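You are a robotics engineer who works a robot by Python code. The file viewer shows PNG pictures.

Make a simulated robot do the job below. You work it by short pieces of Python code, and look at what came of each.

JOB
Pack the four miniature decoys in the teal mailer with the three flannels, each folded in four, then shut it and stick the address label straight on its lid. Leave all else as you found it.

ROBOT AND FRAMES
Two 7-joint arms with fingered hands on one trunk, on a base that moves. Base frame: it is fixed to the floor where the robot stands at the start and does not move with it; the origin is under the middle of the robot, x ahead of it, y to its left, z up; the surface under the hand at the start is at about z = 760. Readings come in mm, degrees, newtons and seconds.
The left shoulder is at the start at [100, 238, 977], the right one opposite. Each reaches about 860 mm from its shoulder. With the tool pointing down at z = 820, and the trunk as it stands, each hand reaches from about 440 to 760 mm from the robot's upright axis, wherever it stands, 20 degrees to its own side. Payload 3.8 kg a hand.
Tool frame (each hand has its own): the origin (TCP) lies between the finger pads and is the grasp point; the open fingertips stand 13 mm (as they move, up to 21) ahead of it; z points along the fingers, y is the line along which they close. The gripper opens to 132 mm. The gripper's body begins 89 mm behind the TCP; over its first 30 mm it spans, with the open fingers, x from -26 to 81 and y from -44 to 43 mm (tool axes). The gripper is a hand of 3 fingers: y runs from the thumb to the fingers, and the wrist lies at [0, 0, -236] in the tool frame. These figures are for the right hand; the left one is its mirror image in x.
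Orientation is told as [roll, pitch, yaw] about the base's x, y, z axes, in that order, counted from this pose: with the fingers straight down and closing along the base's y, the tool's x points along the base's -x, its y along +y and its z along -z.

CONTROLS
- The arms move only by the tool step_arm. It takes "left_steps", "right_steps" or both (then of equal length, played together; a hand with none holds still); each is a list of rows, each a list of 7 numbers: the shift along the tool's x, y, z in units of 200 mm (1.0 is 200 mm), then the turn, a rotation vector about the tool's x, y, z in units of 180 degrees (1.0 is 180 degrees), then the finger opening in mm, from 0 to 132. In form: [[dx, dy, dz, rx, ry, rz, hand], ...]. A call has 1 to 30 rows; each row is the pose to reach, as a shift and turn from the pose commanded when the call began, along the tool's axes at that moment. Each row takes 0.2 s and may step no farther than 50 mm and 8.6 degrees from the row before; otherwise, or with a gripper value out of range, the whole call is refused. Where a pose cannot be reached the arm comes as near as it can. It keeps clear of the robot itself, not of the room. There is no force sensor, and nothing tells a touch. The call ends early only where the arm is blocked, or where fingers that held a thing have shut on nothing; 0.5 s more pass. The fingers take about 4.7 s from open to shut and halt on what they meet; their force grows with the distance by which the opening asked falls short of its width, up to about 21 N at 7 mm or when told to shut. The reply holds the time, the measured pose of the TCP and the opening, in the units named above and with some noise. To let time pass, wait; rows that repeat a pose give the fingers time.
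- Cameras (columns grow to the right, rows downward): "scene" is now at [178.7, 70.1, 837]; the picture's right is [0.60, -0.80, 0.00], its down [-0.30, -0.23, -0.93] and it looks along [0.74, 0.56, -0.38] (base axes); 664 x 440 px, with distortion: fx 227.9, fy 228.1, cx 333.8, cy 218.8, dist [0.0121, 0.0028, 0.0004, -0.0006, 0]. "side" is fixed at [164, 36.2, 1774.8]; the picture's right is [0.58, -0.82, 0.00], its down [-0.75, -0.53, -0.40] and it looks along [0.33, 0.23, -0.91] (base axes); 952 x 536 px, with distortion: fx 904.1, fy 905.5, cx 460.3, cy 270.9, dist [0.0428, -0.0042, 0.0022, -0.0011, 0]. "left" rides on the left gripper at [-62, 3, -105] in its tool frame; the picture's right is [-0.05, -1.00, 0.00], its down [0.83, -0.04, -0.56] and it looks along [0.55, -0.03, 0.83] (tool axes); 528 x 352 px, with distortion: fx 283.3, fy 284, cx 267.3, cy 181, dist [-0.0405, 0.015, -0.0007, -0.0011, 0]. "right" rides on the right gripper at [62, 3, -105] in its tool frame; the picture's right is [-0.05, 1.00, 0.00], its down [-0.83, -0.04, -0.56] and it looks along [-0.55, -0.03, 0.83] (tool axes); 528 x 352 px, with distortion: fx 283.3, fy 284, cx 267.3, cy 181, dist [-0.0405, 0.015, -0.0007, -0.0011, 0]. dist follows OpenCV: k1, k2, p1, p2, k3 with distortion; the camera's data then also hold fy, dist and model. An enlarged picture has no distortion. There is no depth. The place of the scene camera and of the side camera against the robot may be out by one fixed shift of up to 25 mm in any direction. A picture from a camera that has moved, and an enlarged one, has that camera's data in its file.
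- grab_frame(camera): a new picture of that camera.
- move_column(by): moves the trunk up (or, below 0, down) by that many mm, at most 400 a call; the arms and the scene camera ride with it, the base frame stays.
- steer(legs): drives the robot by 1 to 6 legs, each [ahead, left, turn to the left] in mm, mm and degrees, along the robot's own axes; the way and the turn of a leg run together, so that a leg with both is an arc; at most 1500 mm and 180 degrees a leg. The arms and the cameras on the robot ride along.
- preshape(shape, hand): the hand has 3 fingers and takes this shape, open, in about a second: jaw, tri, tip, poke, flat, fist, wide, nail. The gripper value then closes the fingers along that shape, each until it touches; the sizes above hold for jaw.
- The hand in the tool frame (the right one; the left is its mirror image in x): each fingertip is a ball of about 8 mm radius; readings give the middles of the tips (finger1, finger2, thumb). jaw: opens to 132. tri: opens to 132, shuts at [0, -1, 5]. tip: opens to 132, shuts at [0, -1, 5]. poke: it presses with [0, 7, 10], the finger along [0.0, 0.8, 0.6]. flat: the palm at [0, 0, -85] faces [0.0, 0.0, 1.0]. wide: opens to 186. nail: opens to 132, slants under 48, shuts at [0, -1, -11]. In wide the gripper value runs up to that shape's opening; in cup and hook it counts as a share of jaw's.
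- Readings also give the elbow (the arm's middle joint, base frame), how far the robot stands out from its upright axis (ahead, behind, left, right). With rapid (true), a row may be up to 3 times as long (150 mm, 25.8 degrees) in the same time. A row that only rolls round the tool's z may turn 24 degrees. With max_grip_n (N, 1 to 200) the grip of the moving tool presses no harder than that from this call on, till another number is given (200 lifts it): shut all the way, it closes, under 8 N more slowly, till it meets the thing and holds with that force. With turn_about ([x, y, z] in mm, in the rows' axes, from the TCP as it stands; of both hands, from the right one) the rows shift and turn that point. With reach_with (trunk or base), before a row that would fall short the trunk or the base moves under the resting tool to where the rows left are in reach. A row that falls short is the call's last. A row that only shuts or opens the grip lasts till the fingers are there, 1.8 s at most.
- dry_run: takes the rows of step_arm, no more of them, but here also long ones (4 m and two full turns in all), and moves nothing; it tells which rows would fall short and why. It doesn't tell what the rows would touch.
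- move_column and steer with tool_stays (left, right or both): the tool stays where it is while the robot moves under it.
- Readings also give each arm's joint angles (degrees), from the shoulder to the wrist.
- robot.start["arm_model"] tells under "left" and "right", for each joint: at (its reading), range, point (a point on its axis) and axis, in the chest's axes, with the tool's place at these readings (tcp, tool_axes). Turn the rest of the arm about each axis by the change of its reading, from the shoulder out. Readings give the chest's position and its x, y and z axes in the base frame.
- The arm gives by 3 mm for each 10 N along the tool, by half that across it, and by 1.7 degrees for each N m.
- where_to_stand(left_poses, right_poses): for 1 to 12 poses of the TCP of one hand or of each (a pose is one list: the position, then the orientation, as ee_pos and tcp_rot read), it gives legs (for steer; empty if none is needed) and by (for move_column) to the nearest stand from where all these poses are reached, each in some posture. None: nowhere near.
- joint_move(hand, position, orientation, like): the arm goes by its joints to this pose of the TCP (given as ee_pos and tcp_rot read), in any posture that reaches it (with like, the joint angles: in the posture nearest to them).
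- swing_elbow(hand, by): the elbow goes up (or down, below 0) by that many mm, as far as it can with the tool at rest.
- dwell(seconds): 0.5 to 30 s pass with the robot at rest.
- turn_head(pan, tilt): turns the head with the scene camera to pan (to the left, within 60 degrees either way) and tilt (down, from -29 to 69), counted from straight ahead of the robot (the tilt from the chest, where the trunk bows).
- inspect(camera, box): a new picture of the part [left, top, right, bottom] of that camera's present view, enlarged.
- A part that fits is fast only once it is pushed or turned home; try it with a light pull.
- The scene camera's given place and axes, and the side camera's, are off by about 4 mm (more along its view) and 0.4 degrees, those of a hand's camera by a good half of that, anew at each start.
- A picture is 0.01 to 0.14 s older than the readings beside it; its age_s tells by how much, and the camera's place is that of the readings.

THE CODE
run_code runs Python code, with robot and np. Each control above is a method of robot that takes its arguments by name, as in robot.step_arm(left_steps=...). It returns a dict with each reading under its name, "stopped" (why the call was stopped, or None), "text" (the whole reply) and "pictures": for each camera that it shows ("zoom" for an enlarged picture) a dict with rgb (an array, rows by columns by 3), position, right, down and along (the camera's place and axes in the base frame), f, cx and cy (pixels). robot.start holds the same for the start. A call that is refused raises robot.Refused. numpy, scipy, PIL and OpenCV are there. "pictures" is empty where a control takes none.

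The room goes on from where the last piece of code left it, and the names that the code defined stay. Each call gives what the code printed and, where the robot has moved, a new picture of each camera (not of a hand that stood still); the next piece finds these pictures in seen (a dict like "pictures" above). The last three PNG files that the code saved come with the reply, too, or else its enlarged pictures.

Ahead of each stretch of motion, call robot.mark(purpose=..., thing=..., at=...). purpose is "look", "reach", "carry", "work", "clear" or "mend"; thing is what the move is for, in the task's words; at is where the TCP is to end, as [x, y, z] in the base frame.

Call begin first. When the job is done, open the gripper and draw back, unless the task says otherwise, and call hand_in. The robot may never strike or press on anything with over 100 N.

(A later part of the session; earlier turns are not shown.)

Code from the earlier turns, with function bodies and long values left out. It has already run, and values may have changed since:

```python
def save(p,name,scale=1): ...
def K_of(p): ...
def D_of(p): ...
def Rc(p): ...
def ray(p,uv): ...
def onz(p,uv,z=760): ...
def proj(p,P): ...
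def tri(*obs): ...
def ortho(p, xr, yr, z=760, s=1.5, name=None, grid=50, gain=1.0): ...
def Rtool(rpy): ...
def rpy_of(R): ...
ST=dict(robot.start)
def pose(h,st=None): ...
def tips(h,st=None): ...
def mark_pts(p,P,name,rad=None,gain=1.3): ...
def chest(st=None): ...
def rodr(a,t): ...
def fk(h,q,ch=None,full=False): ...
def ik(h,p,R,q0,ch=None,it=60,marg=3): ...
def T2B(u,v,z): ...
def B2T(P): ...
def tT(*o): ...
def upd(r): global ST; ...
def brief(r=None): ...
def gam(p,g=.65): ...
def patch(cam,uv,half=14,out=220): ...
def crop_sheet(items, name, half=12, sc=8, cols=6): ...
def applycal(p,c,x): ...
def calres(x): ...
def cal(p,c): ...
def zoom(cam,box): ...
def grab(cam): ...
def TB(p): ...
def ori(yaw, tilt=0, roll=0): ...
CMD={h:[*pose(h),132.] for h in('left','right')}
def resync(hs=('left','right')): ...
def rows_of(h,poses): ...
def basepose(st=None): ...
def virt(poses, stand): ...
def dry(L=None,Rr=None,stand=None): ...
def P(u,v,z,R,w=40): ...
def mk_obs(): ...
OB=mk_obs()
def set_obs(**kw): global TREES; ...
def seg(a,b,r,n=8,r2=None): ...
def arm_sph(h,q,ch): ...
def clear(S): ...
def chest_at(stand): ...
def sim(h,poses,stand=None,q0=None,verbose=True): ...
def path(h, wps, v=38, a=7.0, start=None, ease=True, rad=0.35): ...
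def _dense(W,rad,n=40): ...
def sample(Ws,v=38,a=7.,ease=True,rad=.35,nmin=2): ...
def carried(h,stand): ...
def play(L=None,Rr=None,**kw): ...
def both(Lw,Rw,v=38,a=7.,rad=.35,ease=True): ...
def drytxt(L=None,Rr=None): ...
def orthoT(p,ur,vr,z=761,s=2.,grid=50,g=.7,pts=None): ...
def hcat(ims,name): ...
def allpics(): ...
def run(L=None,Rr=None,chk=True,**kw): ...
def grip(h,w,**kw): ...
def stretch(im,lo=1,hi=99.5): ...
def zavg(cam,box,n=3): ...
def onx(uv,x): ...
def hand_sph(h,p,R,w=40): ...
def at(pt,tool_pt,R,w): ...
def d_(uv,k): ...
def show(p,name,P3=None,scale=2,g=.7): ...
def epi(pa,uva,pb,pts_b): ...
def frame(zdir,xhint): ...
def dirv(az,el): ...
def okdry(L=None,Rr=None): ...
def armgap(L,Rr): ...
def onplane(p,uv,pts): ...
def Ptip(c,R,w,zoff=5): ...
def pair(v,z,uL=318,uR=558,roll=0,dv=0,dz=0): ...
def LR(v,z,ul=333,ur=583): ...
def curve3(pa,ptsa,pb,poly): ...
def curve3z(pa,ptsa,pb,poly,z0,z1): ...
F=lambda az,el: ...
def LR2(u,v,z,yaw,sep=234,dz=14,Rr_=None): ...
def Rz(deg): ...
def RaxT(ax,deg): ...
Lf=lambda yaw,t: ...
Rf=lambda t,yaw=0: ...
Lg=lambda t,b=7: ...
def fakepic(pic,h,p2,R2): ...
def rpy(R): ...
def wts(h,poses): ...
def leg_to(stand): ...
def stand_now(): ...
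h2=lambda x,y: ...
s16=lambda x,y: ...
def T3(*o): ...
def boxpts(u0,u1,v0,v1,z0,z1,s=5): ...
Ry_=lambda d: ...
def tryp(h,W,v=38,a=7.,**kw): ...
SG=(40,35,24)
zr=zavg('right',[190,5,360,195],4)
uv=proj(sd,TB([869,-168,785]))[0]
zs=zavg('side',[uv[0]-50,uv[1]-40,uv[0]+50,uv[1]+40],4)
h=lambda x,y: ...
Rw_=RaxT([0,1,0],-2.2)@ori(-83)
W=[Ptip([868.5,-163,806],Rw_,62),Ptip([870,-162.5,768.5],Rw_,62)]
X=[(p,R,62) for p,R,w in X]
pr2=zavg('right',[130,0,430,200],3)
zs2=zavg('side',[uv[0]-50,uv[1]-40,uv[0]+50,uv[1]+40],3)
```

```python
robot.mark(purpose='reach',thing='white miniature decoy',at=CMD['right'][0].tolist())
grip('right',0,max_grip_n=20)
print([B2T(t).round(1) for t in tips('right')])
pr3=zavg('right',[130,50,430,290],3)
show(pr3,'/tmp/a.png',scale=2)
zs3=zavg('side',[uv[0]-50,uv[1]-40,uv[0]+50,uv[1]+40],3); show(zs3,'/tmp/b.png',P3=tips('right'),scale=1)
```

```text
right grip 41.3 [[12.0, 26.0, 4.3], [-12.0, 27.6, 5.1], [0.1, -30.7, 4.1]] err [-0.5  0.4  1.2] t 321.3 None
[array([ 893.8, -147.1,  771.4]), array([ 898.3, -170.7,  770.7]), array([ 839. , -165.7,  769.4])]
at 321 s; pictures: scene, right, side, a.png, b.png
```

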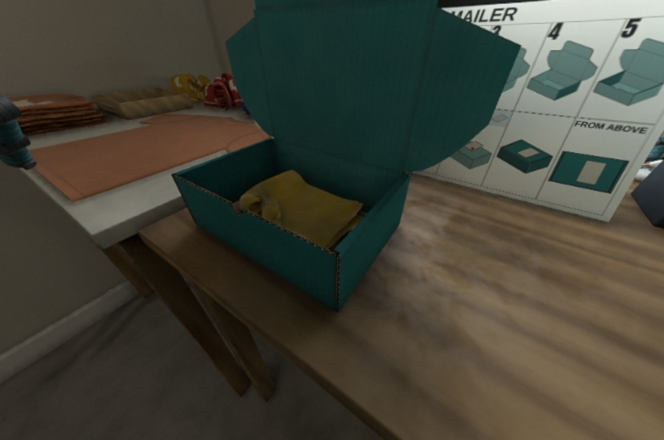

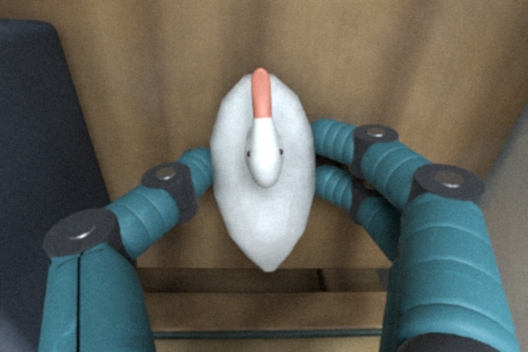

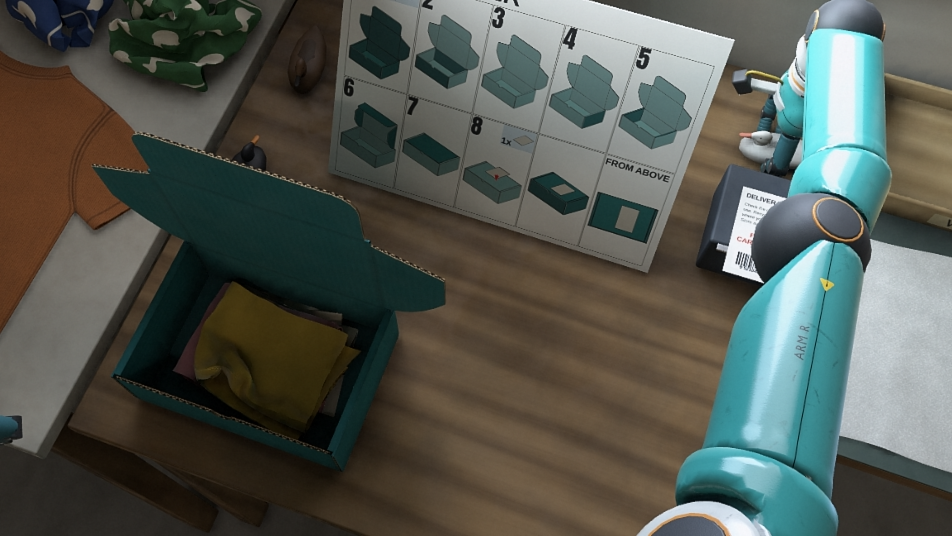

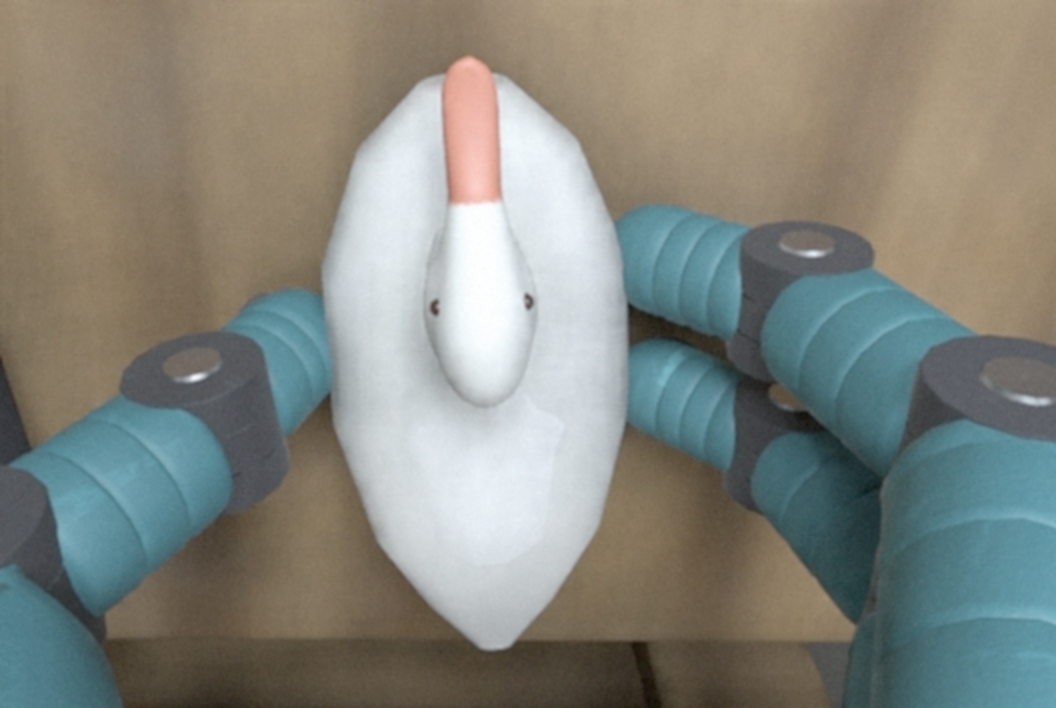

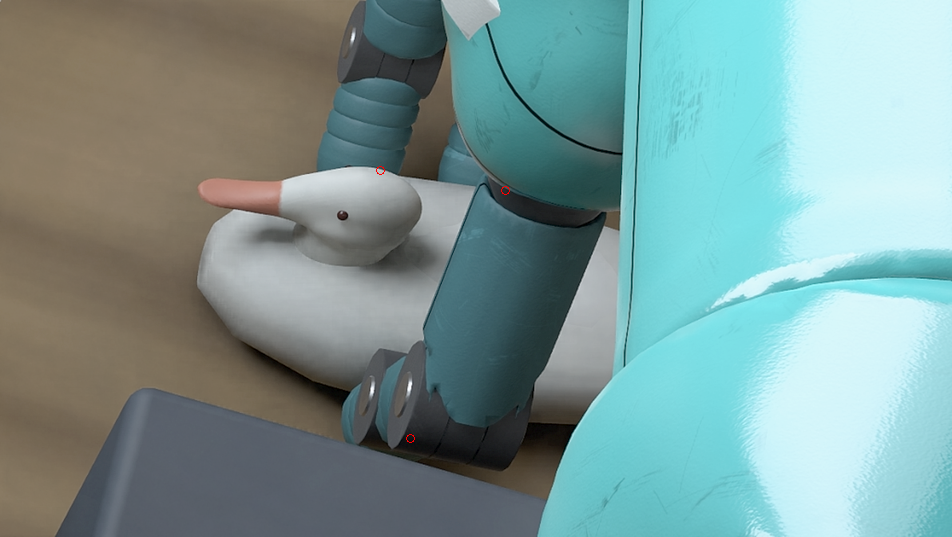

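```python
p0=B2T(CMD['right'][0])
X=[(TB(p0+[0,0,d]),Rw_,0) for d in (2,5,9,15,22,30)]
robot.mark(purpose='carry',thing='white miniature decoy',at=TB([368,296,806]).tolist())
play(None,X)
print(ST['right_fingertips'])
pr4=zavg('right',[130,50,430,290],2)
show(pr4,'/tmp/a.png',scale=2)
```

```text
right at [ 869.8 -162.9  803.7] err [-0.  -0.4  0.2] ang 0.3 w 41.1 q [59, 72, -37, 27, 81, -80, 5] elb [ 566. -194. 1085.]
[[12.0, 26.0, 4.3], [-12.0, 27.6, 5.1], [0.1, -30.7, 4.1]]
at 323 s; pictures: scene, right, side, a.png
```

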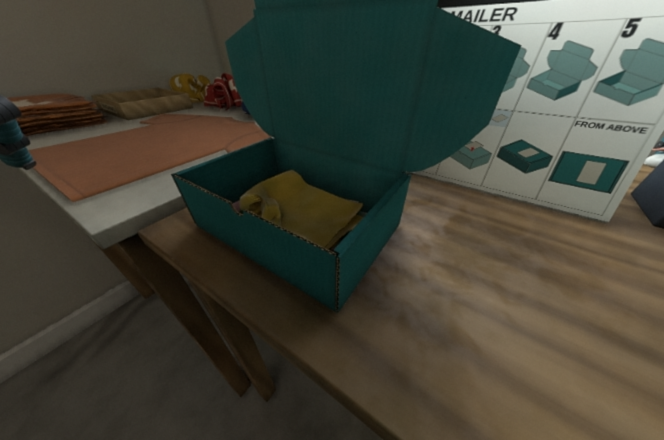

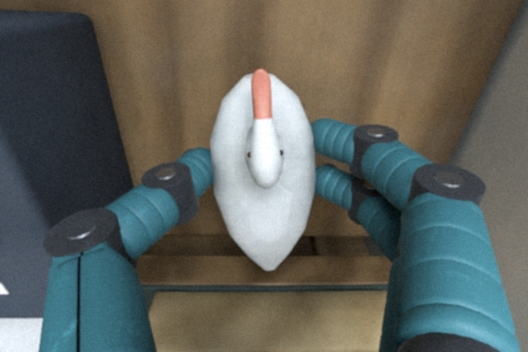

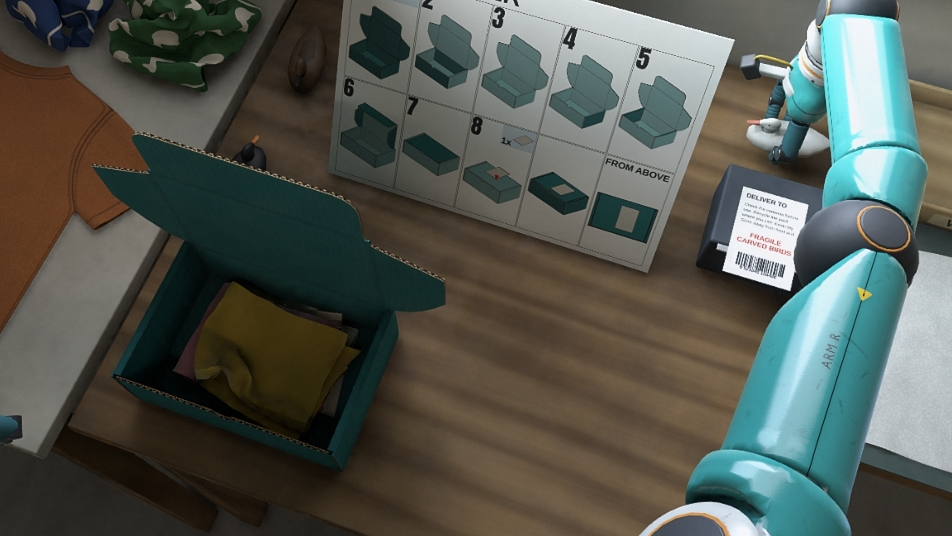

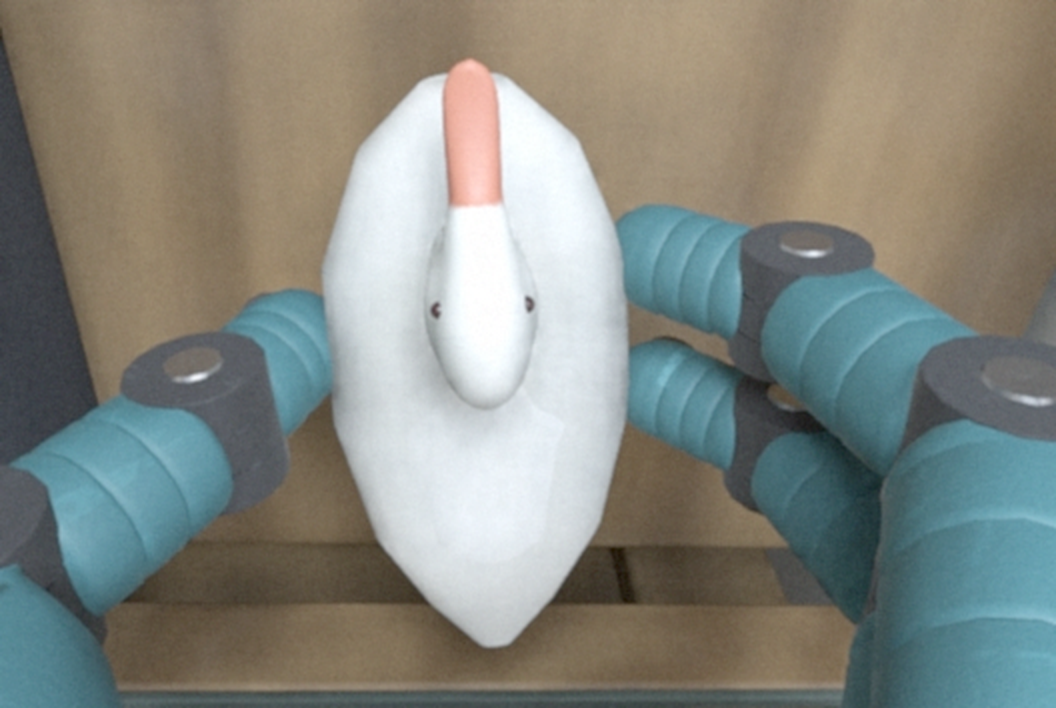

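```python
print(SG, stand_now())
Ry_=lambda d: Rz(d)@Rw_
W1=[P(862,-162,868,Rw_,0),P(800,-158,895,Ry_(6),0),P(740,-140,895,Ry_(16),0)]
X1=tryp('right',W1,v=30)
q1=sim('right',X1)
print(leg_to(SG))
q2=sim('right',[X1[-1]]*5,stand=SG,q0=q1)
ql=sim('left',[tuple(CMD['left'])]*5,stand=SG)
Rp_=ori(0)
W2=[P(560,-50,890,Ry_(40),0),P(405,70,890,Ry_(70),0),P(374,200,890,Rp_,0),P(369,297,878,Rp_,0),P(369,297,812,Rp_,0)]
X2=path('right',W2,start=X1[-1]); print(len(X2))
sim('right',X2,stand=SG,q0=q2)
print(dry(None,X2,SG)['text'][:300] if False else '')
print({k:v for k,v in OB.items()} if len(str(OB))<1500 else list(OB))
```

```text
(40, 35, 24) (np.float64(42.6), np.float64(-12.1), 46.7)
8 every row is in reach
right ikerr 0.2 head 433 qend [ 22. 107. -25.  89. 107. -69.  22.] {'hcard': (18, 4), 'hprinter': (30, 0)}
right ikerr 0.2 head 433 qend [ 22. 107. -25.  89. 107. -69.  22.] {'hcard': (18, 4), 'hprinter': (30, 0)}
[25.311788423246618, 40.22267030061665, -22.700000000000003]
right ikerr 0.0 head 411 qend [ 68.  66. -34.  69.  73. -97.  13.] {}
left ikerr 0.0 head 362 qend [ 108.  111. -107.  140. -102.   64.  -31.] {}
20
right ikerr 0.2 head 153 qend [ 84.  11. -64.  84.  64. -97.  18.] {'hbox': (32, 14), 'hlid': (34, 10), 'hcard': (29, 1), 'alid': (41, 17)}

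{'box': array([[303. , 194.5, 760. ],
       [303. , 194.5, 763. ],
       [303. , 194.5, 766. ],
       ...,
       [474. , 448.5, 838. ],
       [474. , 448.5, 841. ],
       [474. , 448.5, 844. ]], shape=(23316, 3)), 'lid': array([[474. , 132.5, 880. ],
       [474. , 132.5, 885. ],
       [474. , 132.5, 890. ],
       ...,
       [474. , 508.5, 965. ],
       [474. , 508.5, 970. ],
       [474. , 508.5, 975. ]], shape=(3094, 3)), 'card': array([[ 653.,  -57.,  763.],
       [ 653.,  -51.,  763.],
       [ 653.,  -45.,  763.],
       ...,
       [ 803.,  351., 1025.],
       [ 803.,  357., 1025.],
       [ 803.,  363., 1025.]], shape=(3550, 3)), 'printer': array([[ 683.        , -224.        ,  760.        ],
       [ 683.        , -224.        ,  764.6875    ],
       [ 683.        , -224.        ,  769.375     ],
       ...,
       [ 678.42857143, -130.        ,  835.        ],
       [ 683.        , -130.        ,  834.        ],
       [ 683.        , -130.        ,  835.        ]], shape=(10047, 3))}
at 323 s; pictures: scene, side
```

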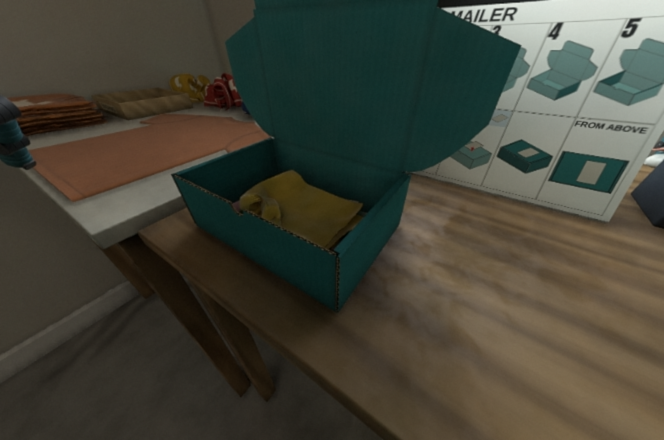

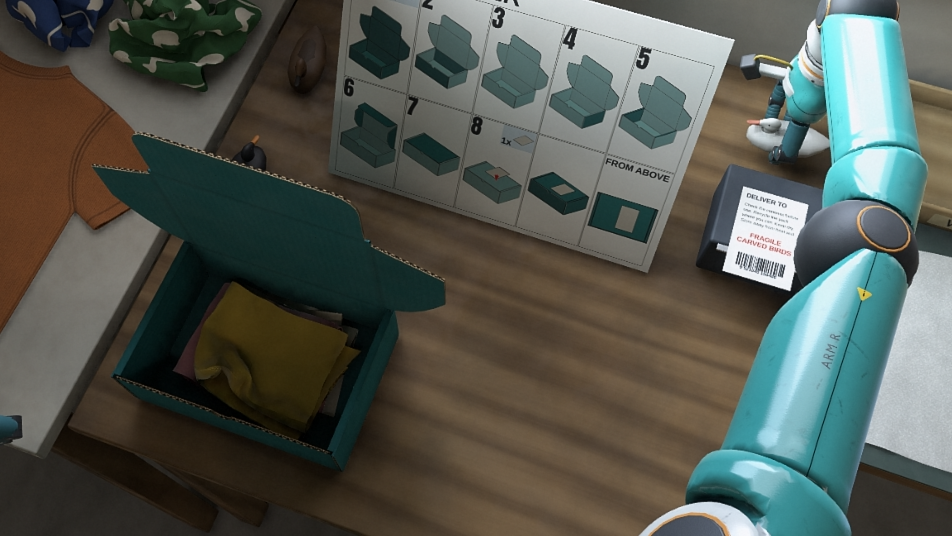

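```python
W1=[P(864,-166,868,Rw_,0),P(800,-172,895,Ry_(6),0),P(720,-150,895,Ry_(18),0)]
X1=path('right',W1,v=30)
r=run(None,X1)
if r and not r['stopped']:
    r=upd(robot.steer(legs=[leg_to(SG)],tool_stays='both')); print(r['stopped']); 
    wR=CMD['right'][2]; resync(); print(CMD['right'][2]); CMD['right'][2]=0
    brief(); print(stand_now())
```

```text
right ikerr 0.2 head 433 qend [ 15. 116. -27.  94. 115. -60.  18.] {'hcard': (31, 4), 'hprinter': (31, 0)}
right at [ 719.2 -150.2  894.6] err [-0.8 -0.2 -0.4] ang 0.2 w 41.1 q [20, 115, -31, 94, 114, -60, 19] elb [ 496. -316. 1259.]
None
0
left T [197.5 516.4 894.7] rot [3.3, -10.3, 43.7] w 25.0 tip q [103.8, 111.8, -102.7, 140.1, -102.1, 64.4, -31.6] elbT [ -95.  572. 1241.]
right T [ 720.7 -151.8  894.7] rot [2.1, -0.1, -50.1] w 41.3 tip q [65.0, 70.4, -34.9, 75.8, 77.5, -95.7, 14.4] elbT [ 465. -320. 1097.]
t 328.8 base [30.5, 42.8, 38.4] chest [41.5, 54.2, 1145.0] [0.747, 0.5959, -0.295] stopped None
(np.float64(40.5), np.float64(33.4), 23.4)
at 329 s; pictures: scene, right, side
```

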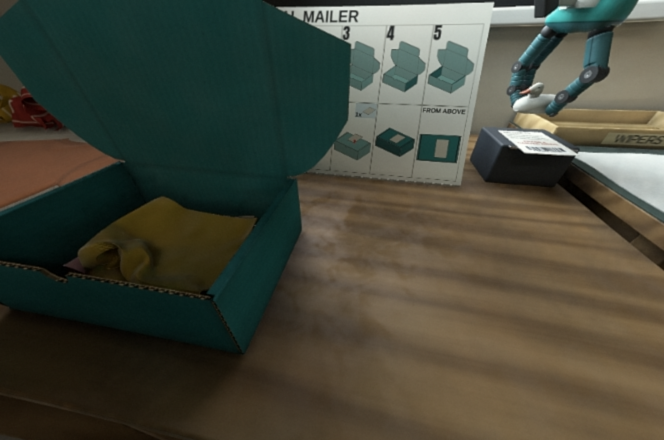

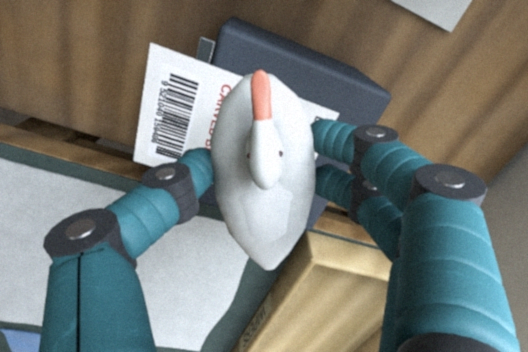

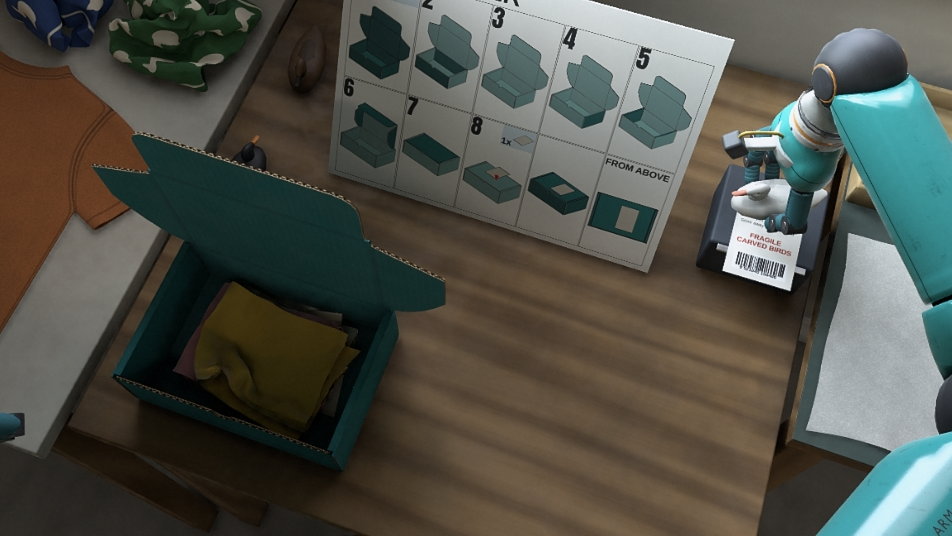

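```python
Rp_=ori(0)
W2=[P(560,-55,890,Ry_(42),0),P(398,62,890,Ry_(72),0),P(368,200,888,Rp_,0),P(364,297,878,Rp_,0),P(364,297,822,Rp_,0)]
X2=path('right',W2,v=34)
r=run(None,X2)
print(ST['right_fingertips'])
```

```text
right ikerr 0.1 head 144 qend [ 86.  11. -64.  85.  66. -98.  20.] {'hbox': (30, 15), 'alid': (43, 18)}
right at [363.8 297.7 821.9] err [-0.2  0.7 -0.1] ang 0.3 w 41.0 q [92, 14, -72, 85, 73, -91, 22] elb [ 449.   12. 1063.]
[[12.0, 26.0, 4.3], [-12.0, 27.6, 5.1], [0.1, -30.7, 4.1]]
at 333 s; pictures: scene, right, side
```

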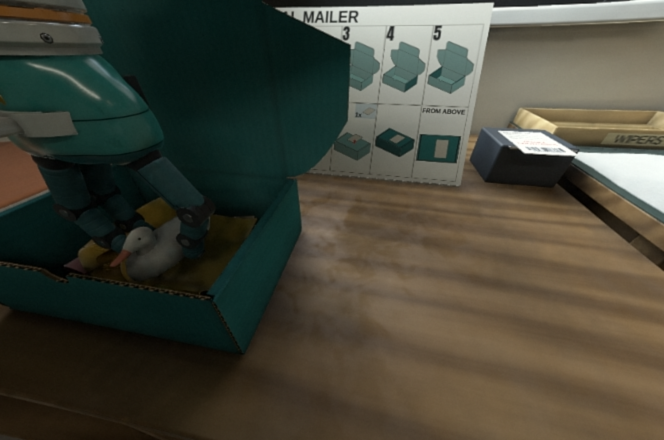

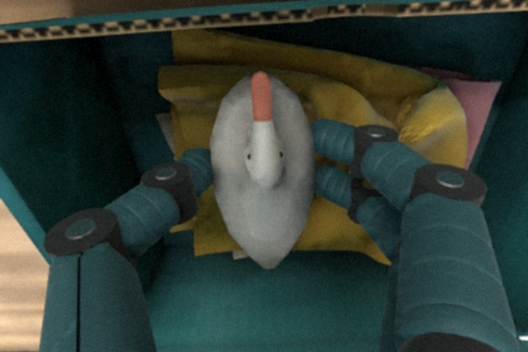

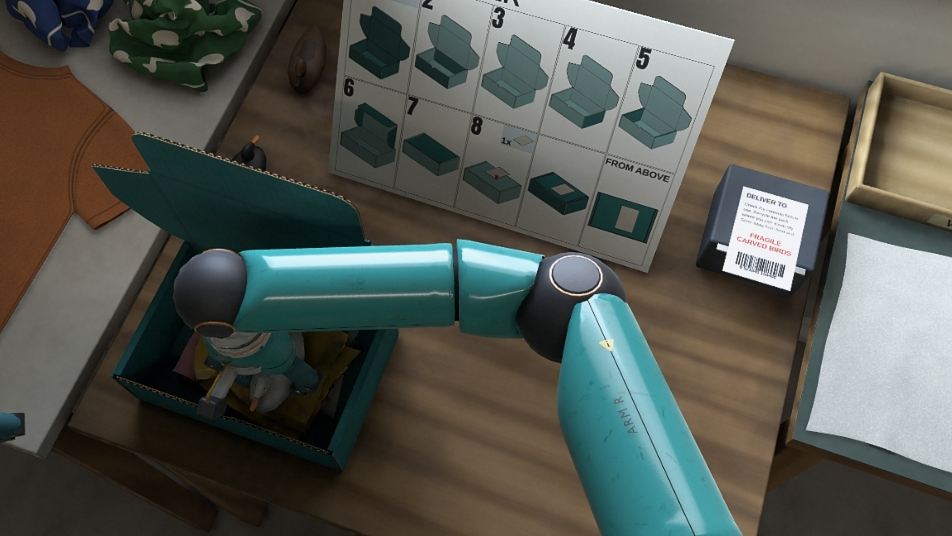

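```python
p=cal(seen['right'],'right') if 'dist' not in seen['right'] else grab('right')
print([B2T(onz(p,q,844)).round(1) for q in((100,33),(264,22),(450,12))])
X=path('right',[P(364,297,804,Rp_,0)],v=7)
play(None,X)
ps=zavg('scene',[20,170,280,340],3); show(ps,'/tmp/a.png',scale=1.5,g=.6)
```

```text
[array([307.5, 256.5, 844. ]), array([307. , 300.1, 844. ]), array([306.4, 348.1, 844. ])]
right at [364.2 296.8 803.3] err [ 0.2 -0.2 -0.7] ang 0.2 w 40.8 q [90, 13, -73, 84, 72, -89, 21] elb [ 447.   11. 1053.]
at 335 s; pictures: scene, right, side, a.png
```

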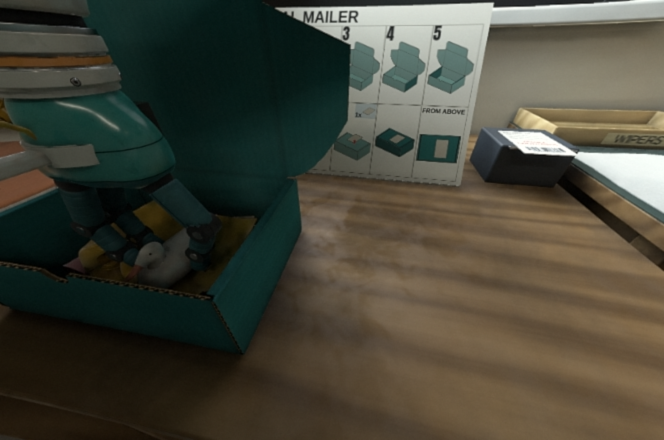

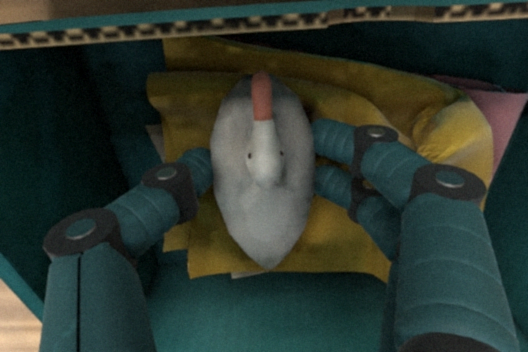

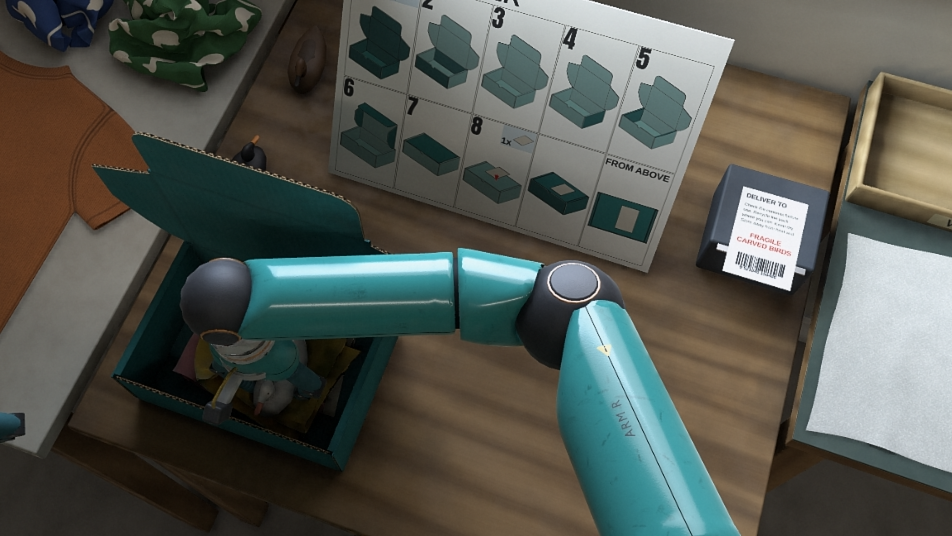

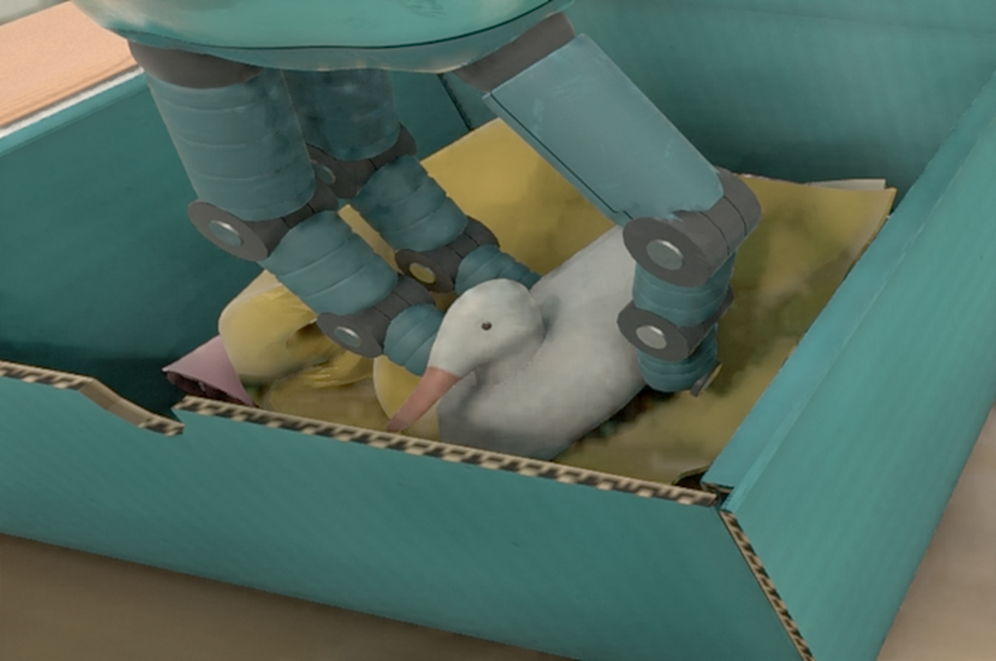

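```python
q=np.array(ST['right_joint angles']); ch=chest()
A=arm_sph('right',q,ch); print(np.c_[np.array([B2T(a[:3]) for a in A]),A[:,3]].round(0))
Hs=hand_sph('right',*CMD['right'][:2],41); 
print(np.c_[(Hs[:,:3]-CMD['right'][0])@CMD['right'][1],Hs[:,3]].round(0).tolist())
L=OB['lid']; 
for z in range(850,1100,20):
    m=abs(L[:,2]-z)<3
    if m.any(): print(z,L[m,1].min(),L[m,1].max())
print(robot.start['arm_model']['right'] if len(str(robot.start['arm_model']['right']))<2500 else '')
```

```text
[[ 190. -158. 1152.   48.]
 [ 226. -134. 1138.   48.]
 [ 263. -110. 1124.   48.]
 [ 300.  -86. 1109.   48.]
 [ 337.  -62. 1095.   48.]
 [ 374.  -38. 1081.   48.]
 [ 410.  -13. 1067.   48.]
 [ 447.   11. 1053.   48.]
 [ 447.   11. 1053.   45.]
 [ 438.   43. 1051.   44.]
 [ 429.   74. 1050.   43.]
 [ 419.  106. 1049.   43.]
 [ 410.  138. 1047.   42.]
 [ 401.  170. 1046.   41.]
 [ 392.  202. 1044.   40.]
 [ 383.  234. 1043.   40.]
 [ 373.  266. 1041.   39.]
 [ 364.  298. 1040.   38.]]
[[0.0, 0.0, -236.0, 38.0], [0.0, 0.0, -211.0, 38.0], [0.0, 0.0, -185.0, 38.0], [0.0, 0.0, -160.0, 38.0], [0.0, -14.0, -150.0, 32.0], [0.0, -14.0, -131.0, 32.0], [0.0, -14.0, -112.0, 32.0], [-0.0, 14.0, -150.0, 32.0], [-0.0, 14.0, -131.0, 32.0], [-0.0, 14.0, -112.0, 32.0], [35.0, 3.0, -150.0, 10.0], [45.0, 3.0, -137.0, 13.0], [56.0, 3.0, -123.0, 15.0], [66.0, 3.0, -110.0, 18.0], [-38.0, -0.0, -140.0, 12.0], [-38.0, -0.0, -115.0, 12.0], [12.0, 28.0, -95.0, 12.0], [12.0, 33.0, -85.0, 12.0], [12.0, 37.0, -76.0, 12.0], [12.0, 42.0, -66.0, 12.0], [12.0, 46.0, -56.0, 12.0], [12.0, 51.0, -47.0, 12.0], [12.0, 51.0, -47.0, 12.0], [12.0, 48.0, -36.0, 11.0], [12.0, 44.0, -25.0, 10.0], [12.0, 41.0, -13.0, 10.0], [12.0, 41.0, -13.0, 10.0], [12.0, 37.0, -7.0, 9.0], [12.0, 33.0, -1.0, 9.0], [12.0, 29.0, 5.0, 8.0],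 [-12.0, 28.0, -95.0, 12.0], [-12.0, 33.0, -85.0, 12.0], [-12.0, 37.0, -76.0, 12.0], [-12.0, 42.0, -66.0, 12.0], [-12.0, 46.0, -56.0, 12.0], [-12.0, 51.0, -47.0, 12.0], [-12.0, 51.0, -47.0, 12.0], [-12.0, 48.0, -36.0, 11.0], [-12.0, 44.0, -25.0, 10.0], [-12.0, 41.0, -13.0, 10.0], [-12.0, 41.0, -13.0, 10.0], [-12.0, 37.0, -7.0, 9.0], [-12.0, 33.0, -1.0, 9.0], [-12.0, 29.0, 5.0, 8.0], [-0.0, -28.0, -95.0, 12.0], [0.0, -33.0, -85.0, 12.0], [-0.0, -37.0, -76.0, 12.0], [0.0, -42.0, -66.0, 12.0], [-0.0, -46.0, -56.0, 12.0], [0.0, -51.0, -47.0, 12.0], [0.0, -51.0, -47.0, 12.0], [0.0, -48.0, -36.0, 11.0], [0.0, -44.0, -25.0, 10.0], [0.0, -41.0, -13.0, 10.0], [0.0, -41.0, -13.0, 10.0], [0.0, -37.0, -7.0, 9.0], [-0.0, -33.0, -1.0, 9.0], [-0.0, -29.0, 5.0, 8.0]]
850 187.64666666666668 453.35333333333335
870 147.54 493.46000000000004
890 132.5 508.5
910 132.5 508.5
930 132.5 508.5
950 132.5 508.5
970 132.5 508.5
990 157.56666666666666 483.43333333333334
1010 192.66 448.34000000000003
1030 212.71333333333334 428.2866666666667
1050 212.71333333333334 428.2866666666667
1070 212.71333333333334 428.2866666666667
1090 212.71333333333334 428.2866666666667
{'at': [153.25, 41.93, -78.05, 87.44, 121.23, -99.42, -7.66], 'range': [[-66.0, 170.0], [-23.0, 147.0], [-147.0, 147.0], [2.0, 144.0], [-164.0, 164.0], [-115.0, 115.0], [-172.0, 172.0]], 'point': [[20.0, -173.9, 0.0], [29.2, -231.5, 36.9], [68.7, -247.0, 123.8], [161.0, -254.0, 331.7], [174.7, -167.1, 378.6], [178.3, 30.5, 422.3], [209.0, 30.8, 376.7]], 'axis': [[0.0, -0.9553, 0.2955], [0.893, -0.133, -0.43], [0.4088, -0.1602, 0.8985], [-0.9126, -0.0724, 0.4023], [0.0177, 0.9763, 0.2158], [0.8224, -0.137, 0.5522], [0.5581, 0.0056, -0.8298]], 'slides': [False, False, False, False, False, False, False], 'tcp': [310.2, 31.8, 226.2], 'tool_axes':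 [[-0.8298, 0.0037, -0.5581], [0.0, 1.0, 0.0067], [0.5581, 0.0056, -0.8298]]}
at 335 s; pictures: none, as the robot has not moved
```

```python
def mincl(h,poses,stand=None,q0=None):
    ch=chest_at(stand) if stand else chest(); q=np.array(ST[h+'_joint angles'] if q0 is None else q0,float)
    out={};em=0
    for i,(p,R,w) in enumerate(poses):
        q,e=ik(h,p,R,q,ch,marg=1); em=max(em,e)
        for nm,S in(('h',hand_sph(h,p,R,w)),('a',arm_sph(h,q,ch))):
            for k,v in clear(S).items():
                if v<out.get(nm+k,(1e9,))[0]: out[nm+k]=(round(v),i)
    return q,em,{k:v for k,v in out.items() if v[0]<40},B2T(arm_sph(h,q,ch)[7,:3]).round(0)
cur=tuple(CMD['right'])
for st in [None,(42,60,35),(42,60,45),(42,100,45),(42,100,35),(42,130,35),(42,130,45)]:
  for yaw in (0,45,90,-45):
    Rg=ori(yaw)
    W=[P(364,297,885,Rp_,55),P(368,190,892,Rp_,55),P(405,65,895,ori(yaw/3),62),P(545,70,890,ori(yaw*2/3),62),P(565,200,860,Rg,62),P(555,290,830,Rg,62),P(555,290,774,Rg,62)]
    X=path('right',W)
    q0=None if st is None else mincl('right',[cur]*3,st)[0]
    q,em,c,e=mincl('right',X,st,q0); print(st,yaw,len(X),'err %.1f'%em,q.round(0),c,e)
```

```text
None 0 20 err 0.2 [ 91.  13. -68.  45.  73. -82. -16.] {'hbox': (24, 19), 'hlid': (-3, 17), 'alid': (6, 19)} [ 447.   15. 1060.]
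None 45 20 err 0.2 [ 92.  13. -70.  45.  75. -81. -61.] {'hbox': (22, 18), 'hlid': (7, 9), 'alid': (6, 19)} [ 447.   16. 1062.]
None 90 23 err 0.2 [  92.   13.  -71.   45.   76.  -81. -106.] {'hbox': (15, 22), 'hlid': (9, 12), 'alid': (7, 22)} [ 448.   16. 1065.]
None -45 20 err 0.2 [ 91.  12. -66.  45.  72. -83.  29.] {'hbox': (31, 19), 'hlid': (0, 9), 'alid': (5, 19)} [ 446.   15. 1057.]
(42, 60, 35) 0 20 err 0.2 [ 81.  37. -66.  75.  73. -84.  -1.] {'hbox': (24, 19), 'hlid': (-3, 17), 'alid': (14, 1)} [ 519.   -5. 1049.]
(42, 60, 35) 45 20 err 0.2 [ 82.  37. -66.  75.  74. -84. -46.] {'hbox': (22, 18), 'hlid': (7, 9), 'alid': (14, 1)} [ 520.   -4. 1051.]
(42, 60, 35) 90 23 err 0.2 [ 82.  38. -68.  75.  74. -83. -91.] {'hbox': (15, 22), 'hlid': (9, 12), 'alid': (14, 1)} [ 521.   -4. 1054.]
(42, 60, 35) -45 20 err 0.2 [ 80.  37. -64.  75.  72. -85.  43.] {'hbox': (31, 19), 'hlid': (0, 9), 'alid': (14, 1)} [ 518.   -5. 1046.]
(42, 60, 45) 0 20 err 19.5 [  60.   41.  -36.   87.   56. -100.   -2.] {'hbox': (24, 19), 'hlid': (-3, 17), 'alid': (-3, 1)} [519.  -5. 975.]
(42, 60, 45) 45 20 err 19.5 [ 61.  41. -38.  87.  57. -99. -47.] {'hbox': (22, 18), 'hlid': (7, 9), 'alid': (-3, 1)} [521.  -6. 980.]
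(42, 60, 45) 90 23 err 19.7 [ 61.  42. -38.  87.  58. -99. -91.] {'hbox': (15, 22), 'hlid': (9, 12), 'alid': (-3, 1)} [522.  -6. 981.]
(42, 60, 45) -45 20 err 19.5 [  59.   40.  -35.   87.   55. -101.   42.] {'hbox': (31, 19), 'hlid': (0, 9), 'alid': (-3, 1)} [515.  -4. 971.]
(42, 100, 45) 0 20 err 35.0 [ 59.  51. -43.  95.  64. -95.   2.] {'hbox': (24, 19), 'hlid': (-3, 17), 'alid': (-10, 1)} [ 539.   -9. 1000.]
(42, 100, 45) 45 20 err 35.0 [ 59.  51. -43.  95.  64. -94. -43.] {'hbox': (22, 18), 'hlid': (7, 9), 'alid': (-10, 1)} [ 540.   -9. 1001.]
(42, 100, 45) 90 23 err 34.5 [ 59.  50. -42.  95.  63. -95. -88.] {'hbox': (15, 22), 'hlid': (9, 12), 'alid': (-10, 1)} [538.  -8. 997.]
(42, 100, 45) -45 20 err 35.0 [ 59.  50. -42.  95.  63. -95.  47.] {'hbox': (31, 19), 'hlid': (0, 9), 'alid': (-10, 1)} [538.  -9. 999.]
(42, 100, 35) 0 20 err 11.0 [ 65.  34. -42.  84.  56. -99.  -7.] {'hbox': (24, 19), 'hlid': (-3, 17), 'alid': (7, 1)} [496.  -2. 979.]
(42, 100, 35) 45 20 err 11.0 [ 66.  35. -43.  84.  57. -98. -51.] {'hbox': (22, 18), 'hlid': (7, 9), 'alid': (7, 1)} [499.  -3. 983.]
(42, 100, 35) 90 23 err 10.8 [ 67.  36. -45.  84.  59. -97. -95.] {'hbox': (15, 22), 'hlid': (9, 12), 'alid': (7, 1)} [502.  -4. 989.]
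(42, 100, 35) -45 20 err 11.0 [  64.   34.  -40.   84.   54. -100.   37.] {'hbox': (31, 19), 'hlid': (0, 9), 'alid': (7, 19)} [492.  -0. 973.]
(42, 130, 35) 0 20 err 21.7 [  61.   37.  -38.   90.   55. -101.   -7.] {'hbox': (24, 19), 'hlid': (-3, 17), 'alid': (3, 1)} [495.  -0. 969.]
(42, 130, 35) 45 20 err 21.7 [  62.   38.  -40.   90.   56. -100.  -51.] {'hbox': (22, 18), 'hlid': (7, 9), 'alid': (3, 1)} [498.  -1. 974.]
(42, 130, 35) 90 23 err 21.0 [ 62.  39. -42.  90.  58. -99. -96.] {'hbox': (15, 22), 'hlid': (9, 12), 'alid': (3, 1)} [501.  -3. 979.]
(42, 130, 35) -45 20 err 21.7 [  60.   36.  -37.   90.   54. -102.   37.] {'hbox': (31, 19), 'hlid': (0, 9), 'alid': (3, 1)} [491.   1. 964.]
(42, 130, 45) 0 20 err 48.0 [-65. 146.  54. 104.  99. -39.   5.] {'hbox': (24, 19), 'hlid': (-3, 17), 'alid': (-14, 1)} [ 538.    4. 1232.]
(42, 130, 45) 45 20 err 48.0 [-65. 146.  54. 104.  99. -39. -40.] {'hbox': (22, 18), 'hlid': (7, 9), 'alid': (-14, 1)} [ 538.    4. 1232.]
(42, 130, 45) 90 23 err 48.0 [-65. 146.  54. 104.  99. -39. -85.] {'hbox': (15, 22), 'hlid': (9, 12), 'alid': (-14, 1)} [ 538.    4. 1232.]
(42, 130, 45) -45 20 err 48.0 [-65. 146.  54. 104.  99. -39.  50.] {'hbox': (31, 19), 'hlid': (0, 9), 'alid': (-14, 1)} [ 538.    4. 1232.]
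at 335 s; pictures: none, as the robot has not moved
```

```python
robot.mark(purpose='clear',thing='white miniature decoy',at=TB([364,297,885]).tolist())
grip('right',54)
X=path('right',[P(364,297,850,Rp_,54),P(365,280,888,Rp_,54)],v=22)
X=path('right',[P(364,297,880,Rp_,54),P(368,190,895,Rp_,56),P(405,60,897,ori(18),62),P(555,75,895,ori(55),62)],v=34)
sim('right',X); print(len(X),[B2T(x[0]).round(0).tolist() for x in X[:6]])
robot.mark(purpose='reach',thing='grey miniature decoy',at=TB([555,290,774]).tolist())
r=run(None,X)
```

```text
right grip 55.0 [[11.2, 34.8, 5.0], [-11.6, 34.7, 4.3], [0.2, -36.9, 3.5]] err [ 0.1 -0.   0.2] t 335.6 None
right ikerr 0.2 head 142 qend [ 85.  57. -60. 103.  84. -93. -59.] {'hbox': (31, 3), 'hlid': (4, 12), 'alid': (40, 1)}
16 [[364.0, 297.0, 822.0], [364.0, 297.0, 854.0], [365.0, 280.0, 880.0], [366.0, 249.0, 887.0], [367.0, 216.0, 891.0], [372.0, 185.0, 894.0]]
right ikerr 0.2 head 142 qend [ 85.  57. -60. 103.  84. -93. -59.] {'hbox': (31, 3), 'hlid': (4, 12), 'alid': (40, 1)}
right at [555.1  75.1 895. ] err [0.1 0.1 0. ] ang 0.2 w 61.4 q [85, 57, -61, 102, 85, -93, -59] elb [ 506. -220. 1119.]
at 339 s; pictures: scene, right, side
```

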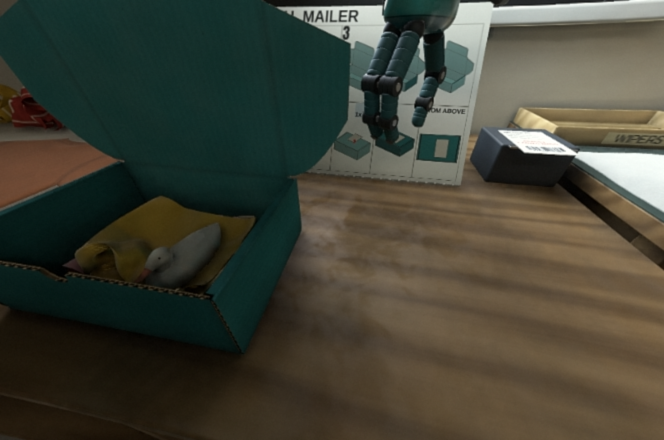

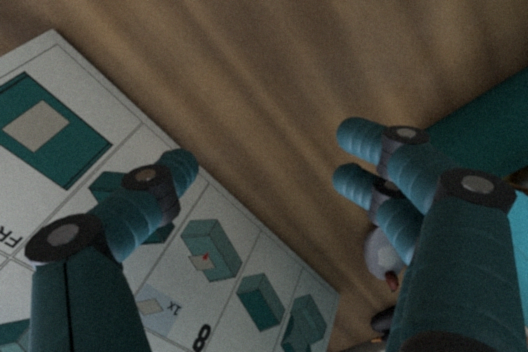

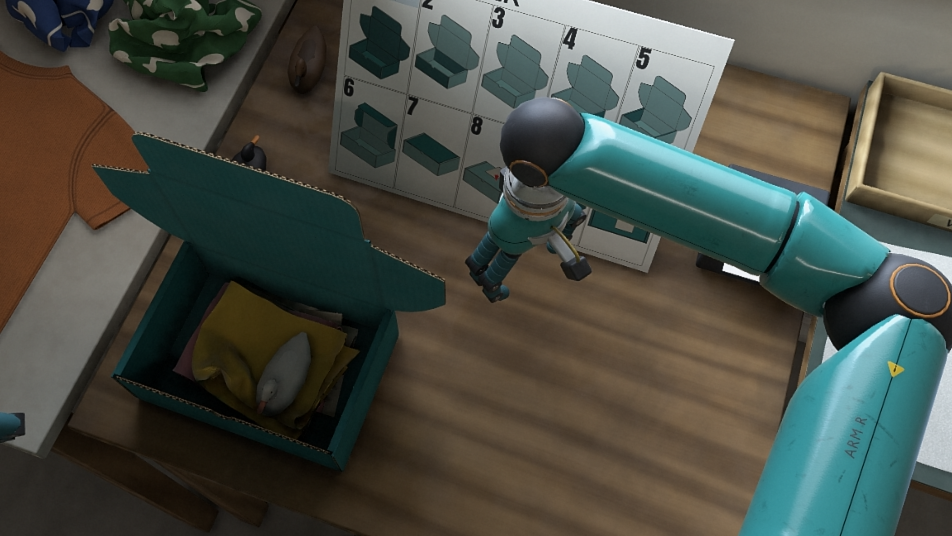

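```python
zg1=zavg('right',[320,200,480,352],5)
show(zg1,'/tmp/a.png',scale=2,g=.55)
print(zg1['rgb'].shape)
pg=grab('right')
orthoT(zg1,(480,660),(200,420),z=775,s=3,g=.55).save('/tmp/b.png')
```

```text
(354, 528, 3)
at 339 s; pictures: a.png, b.png
```

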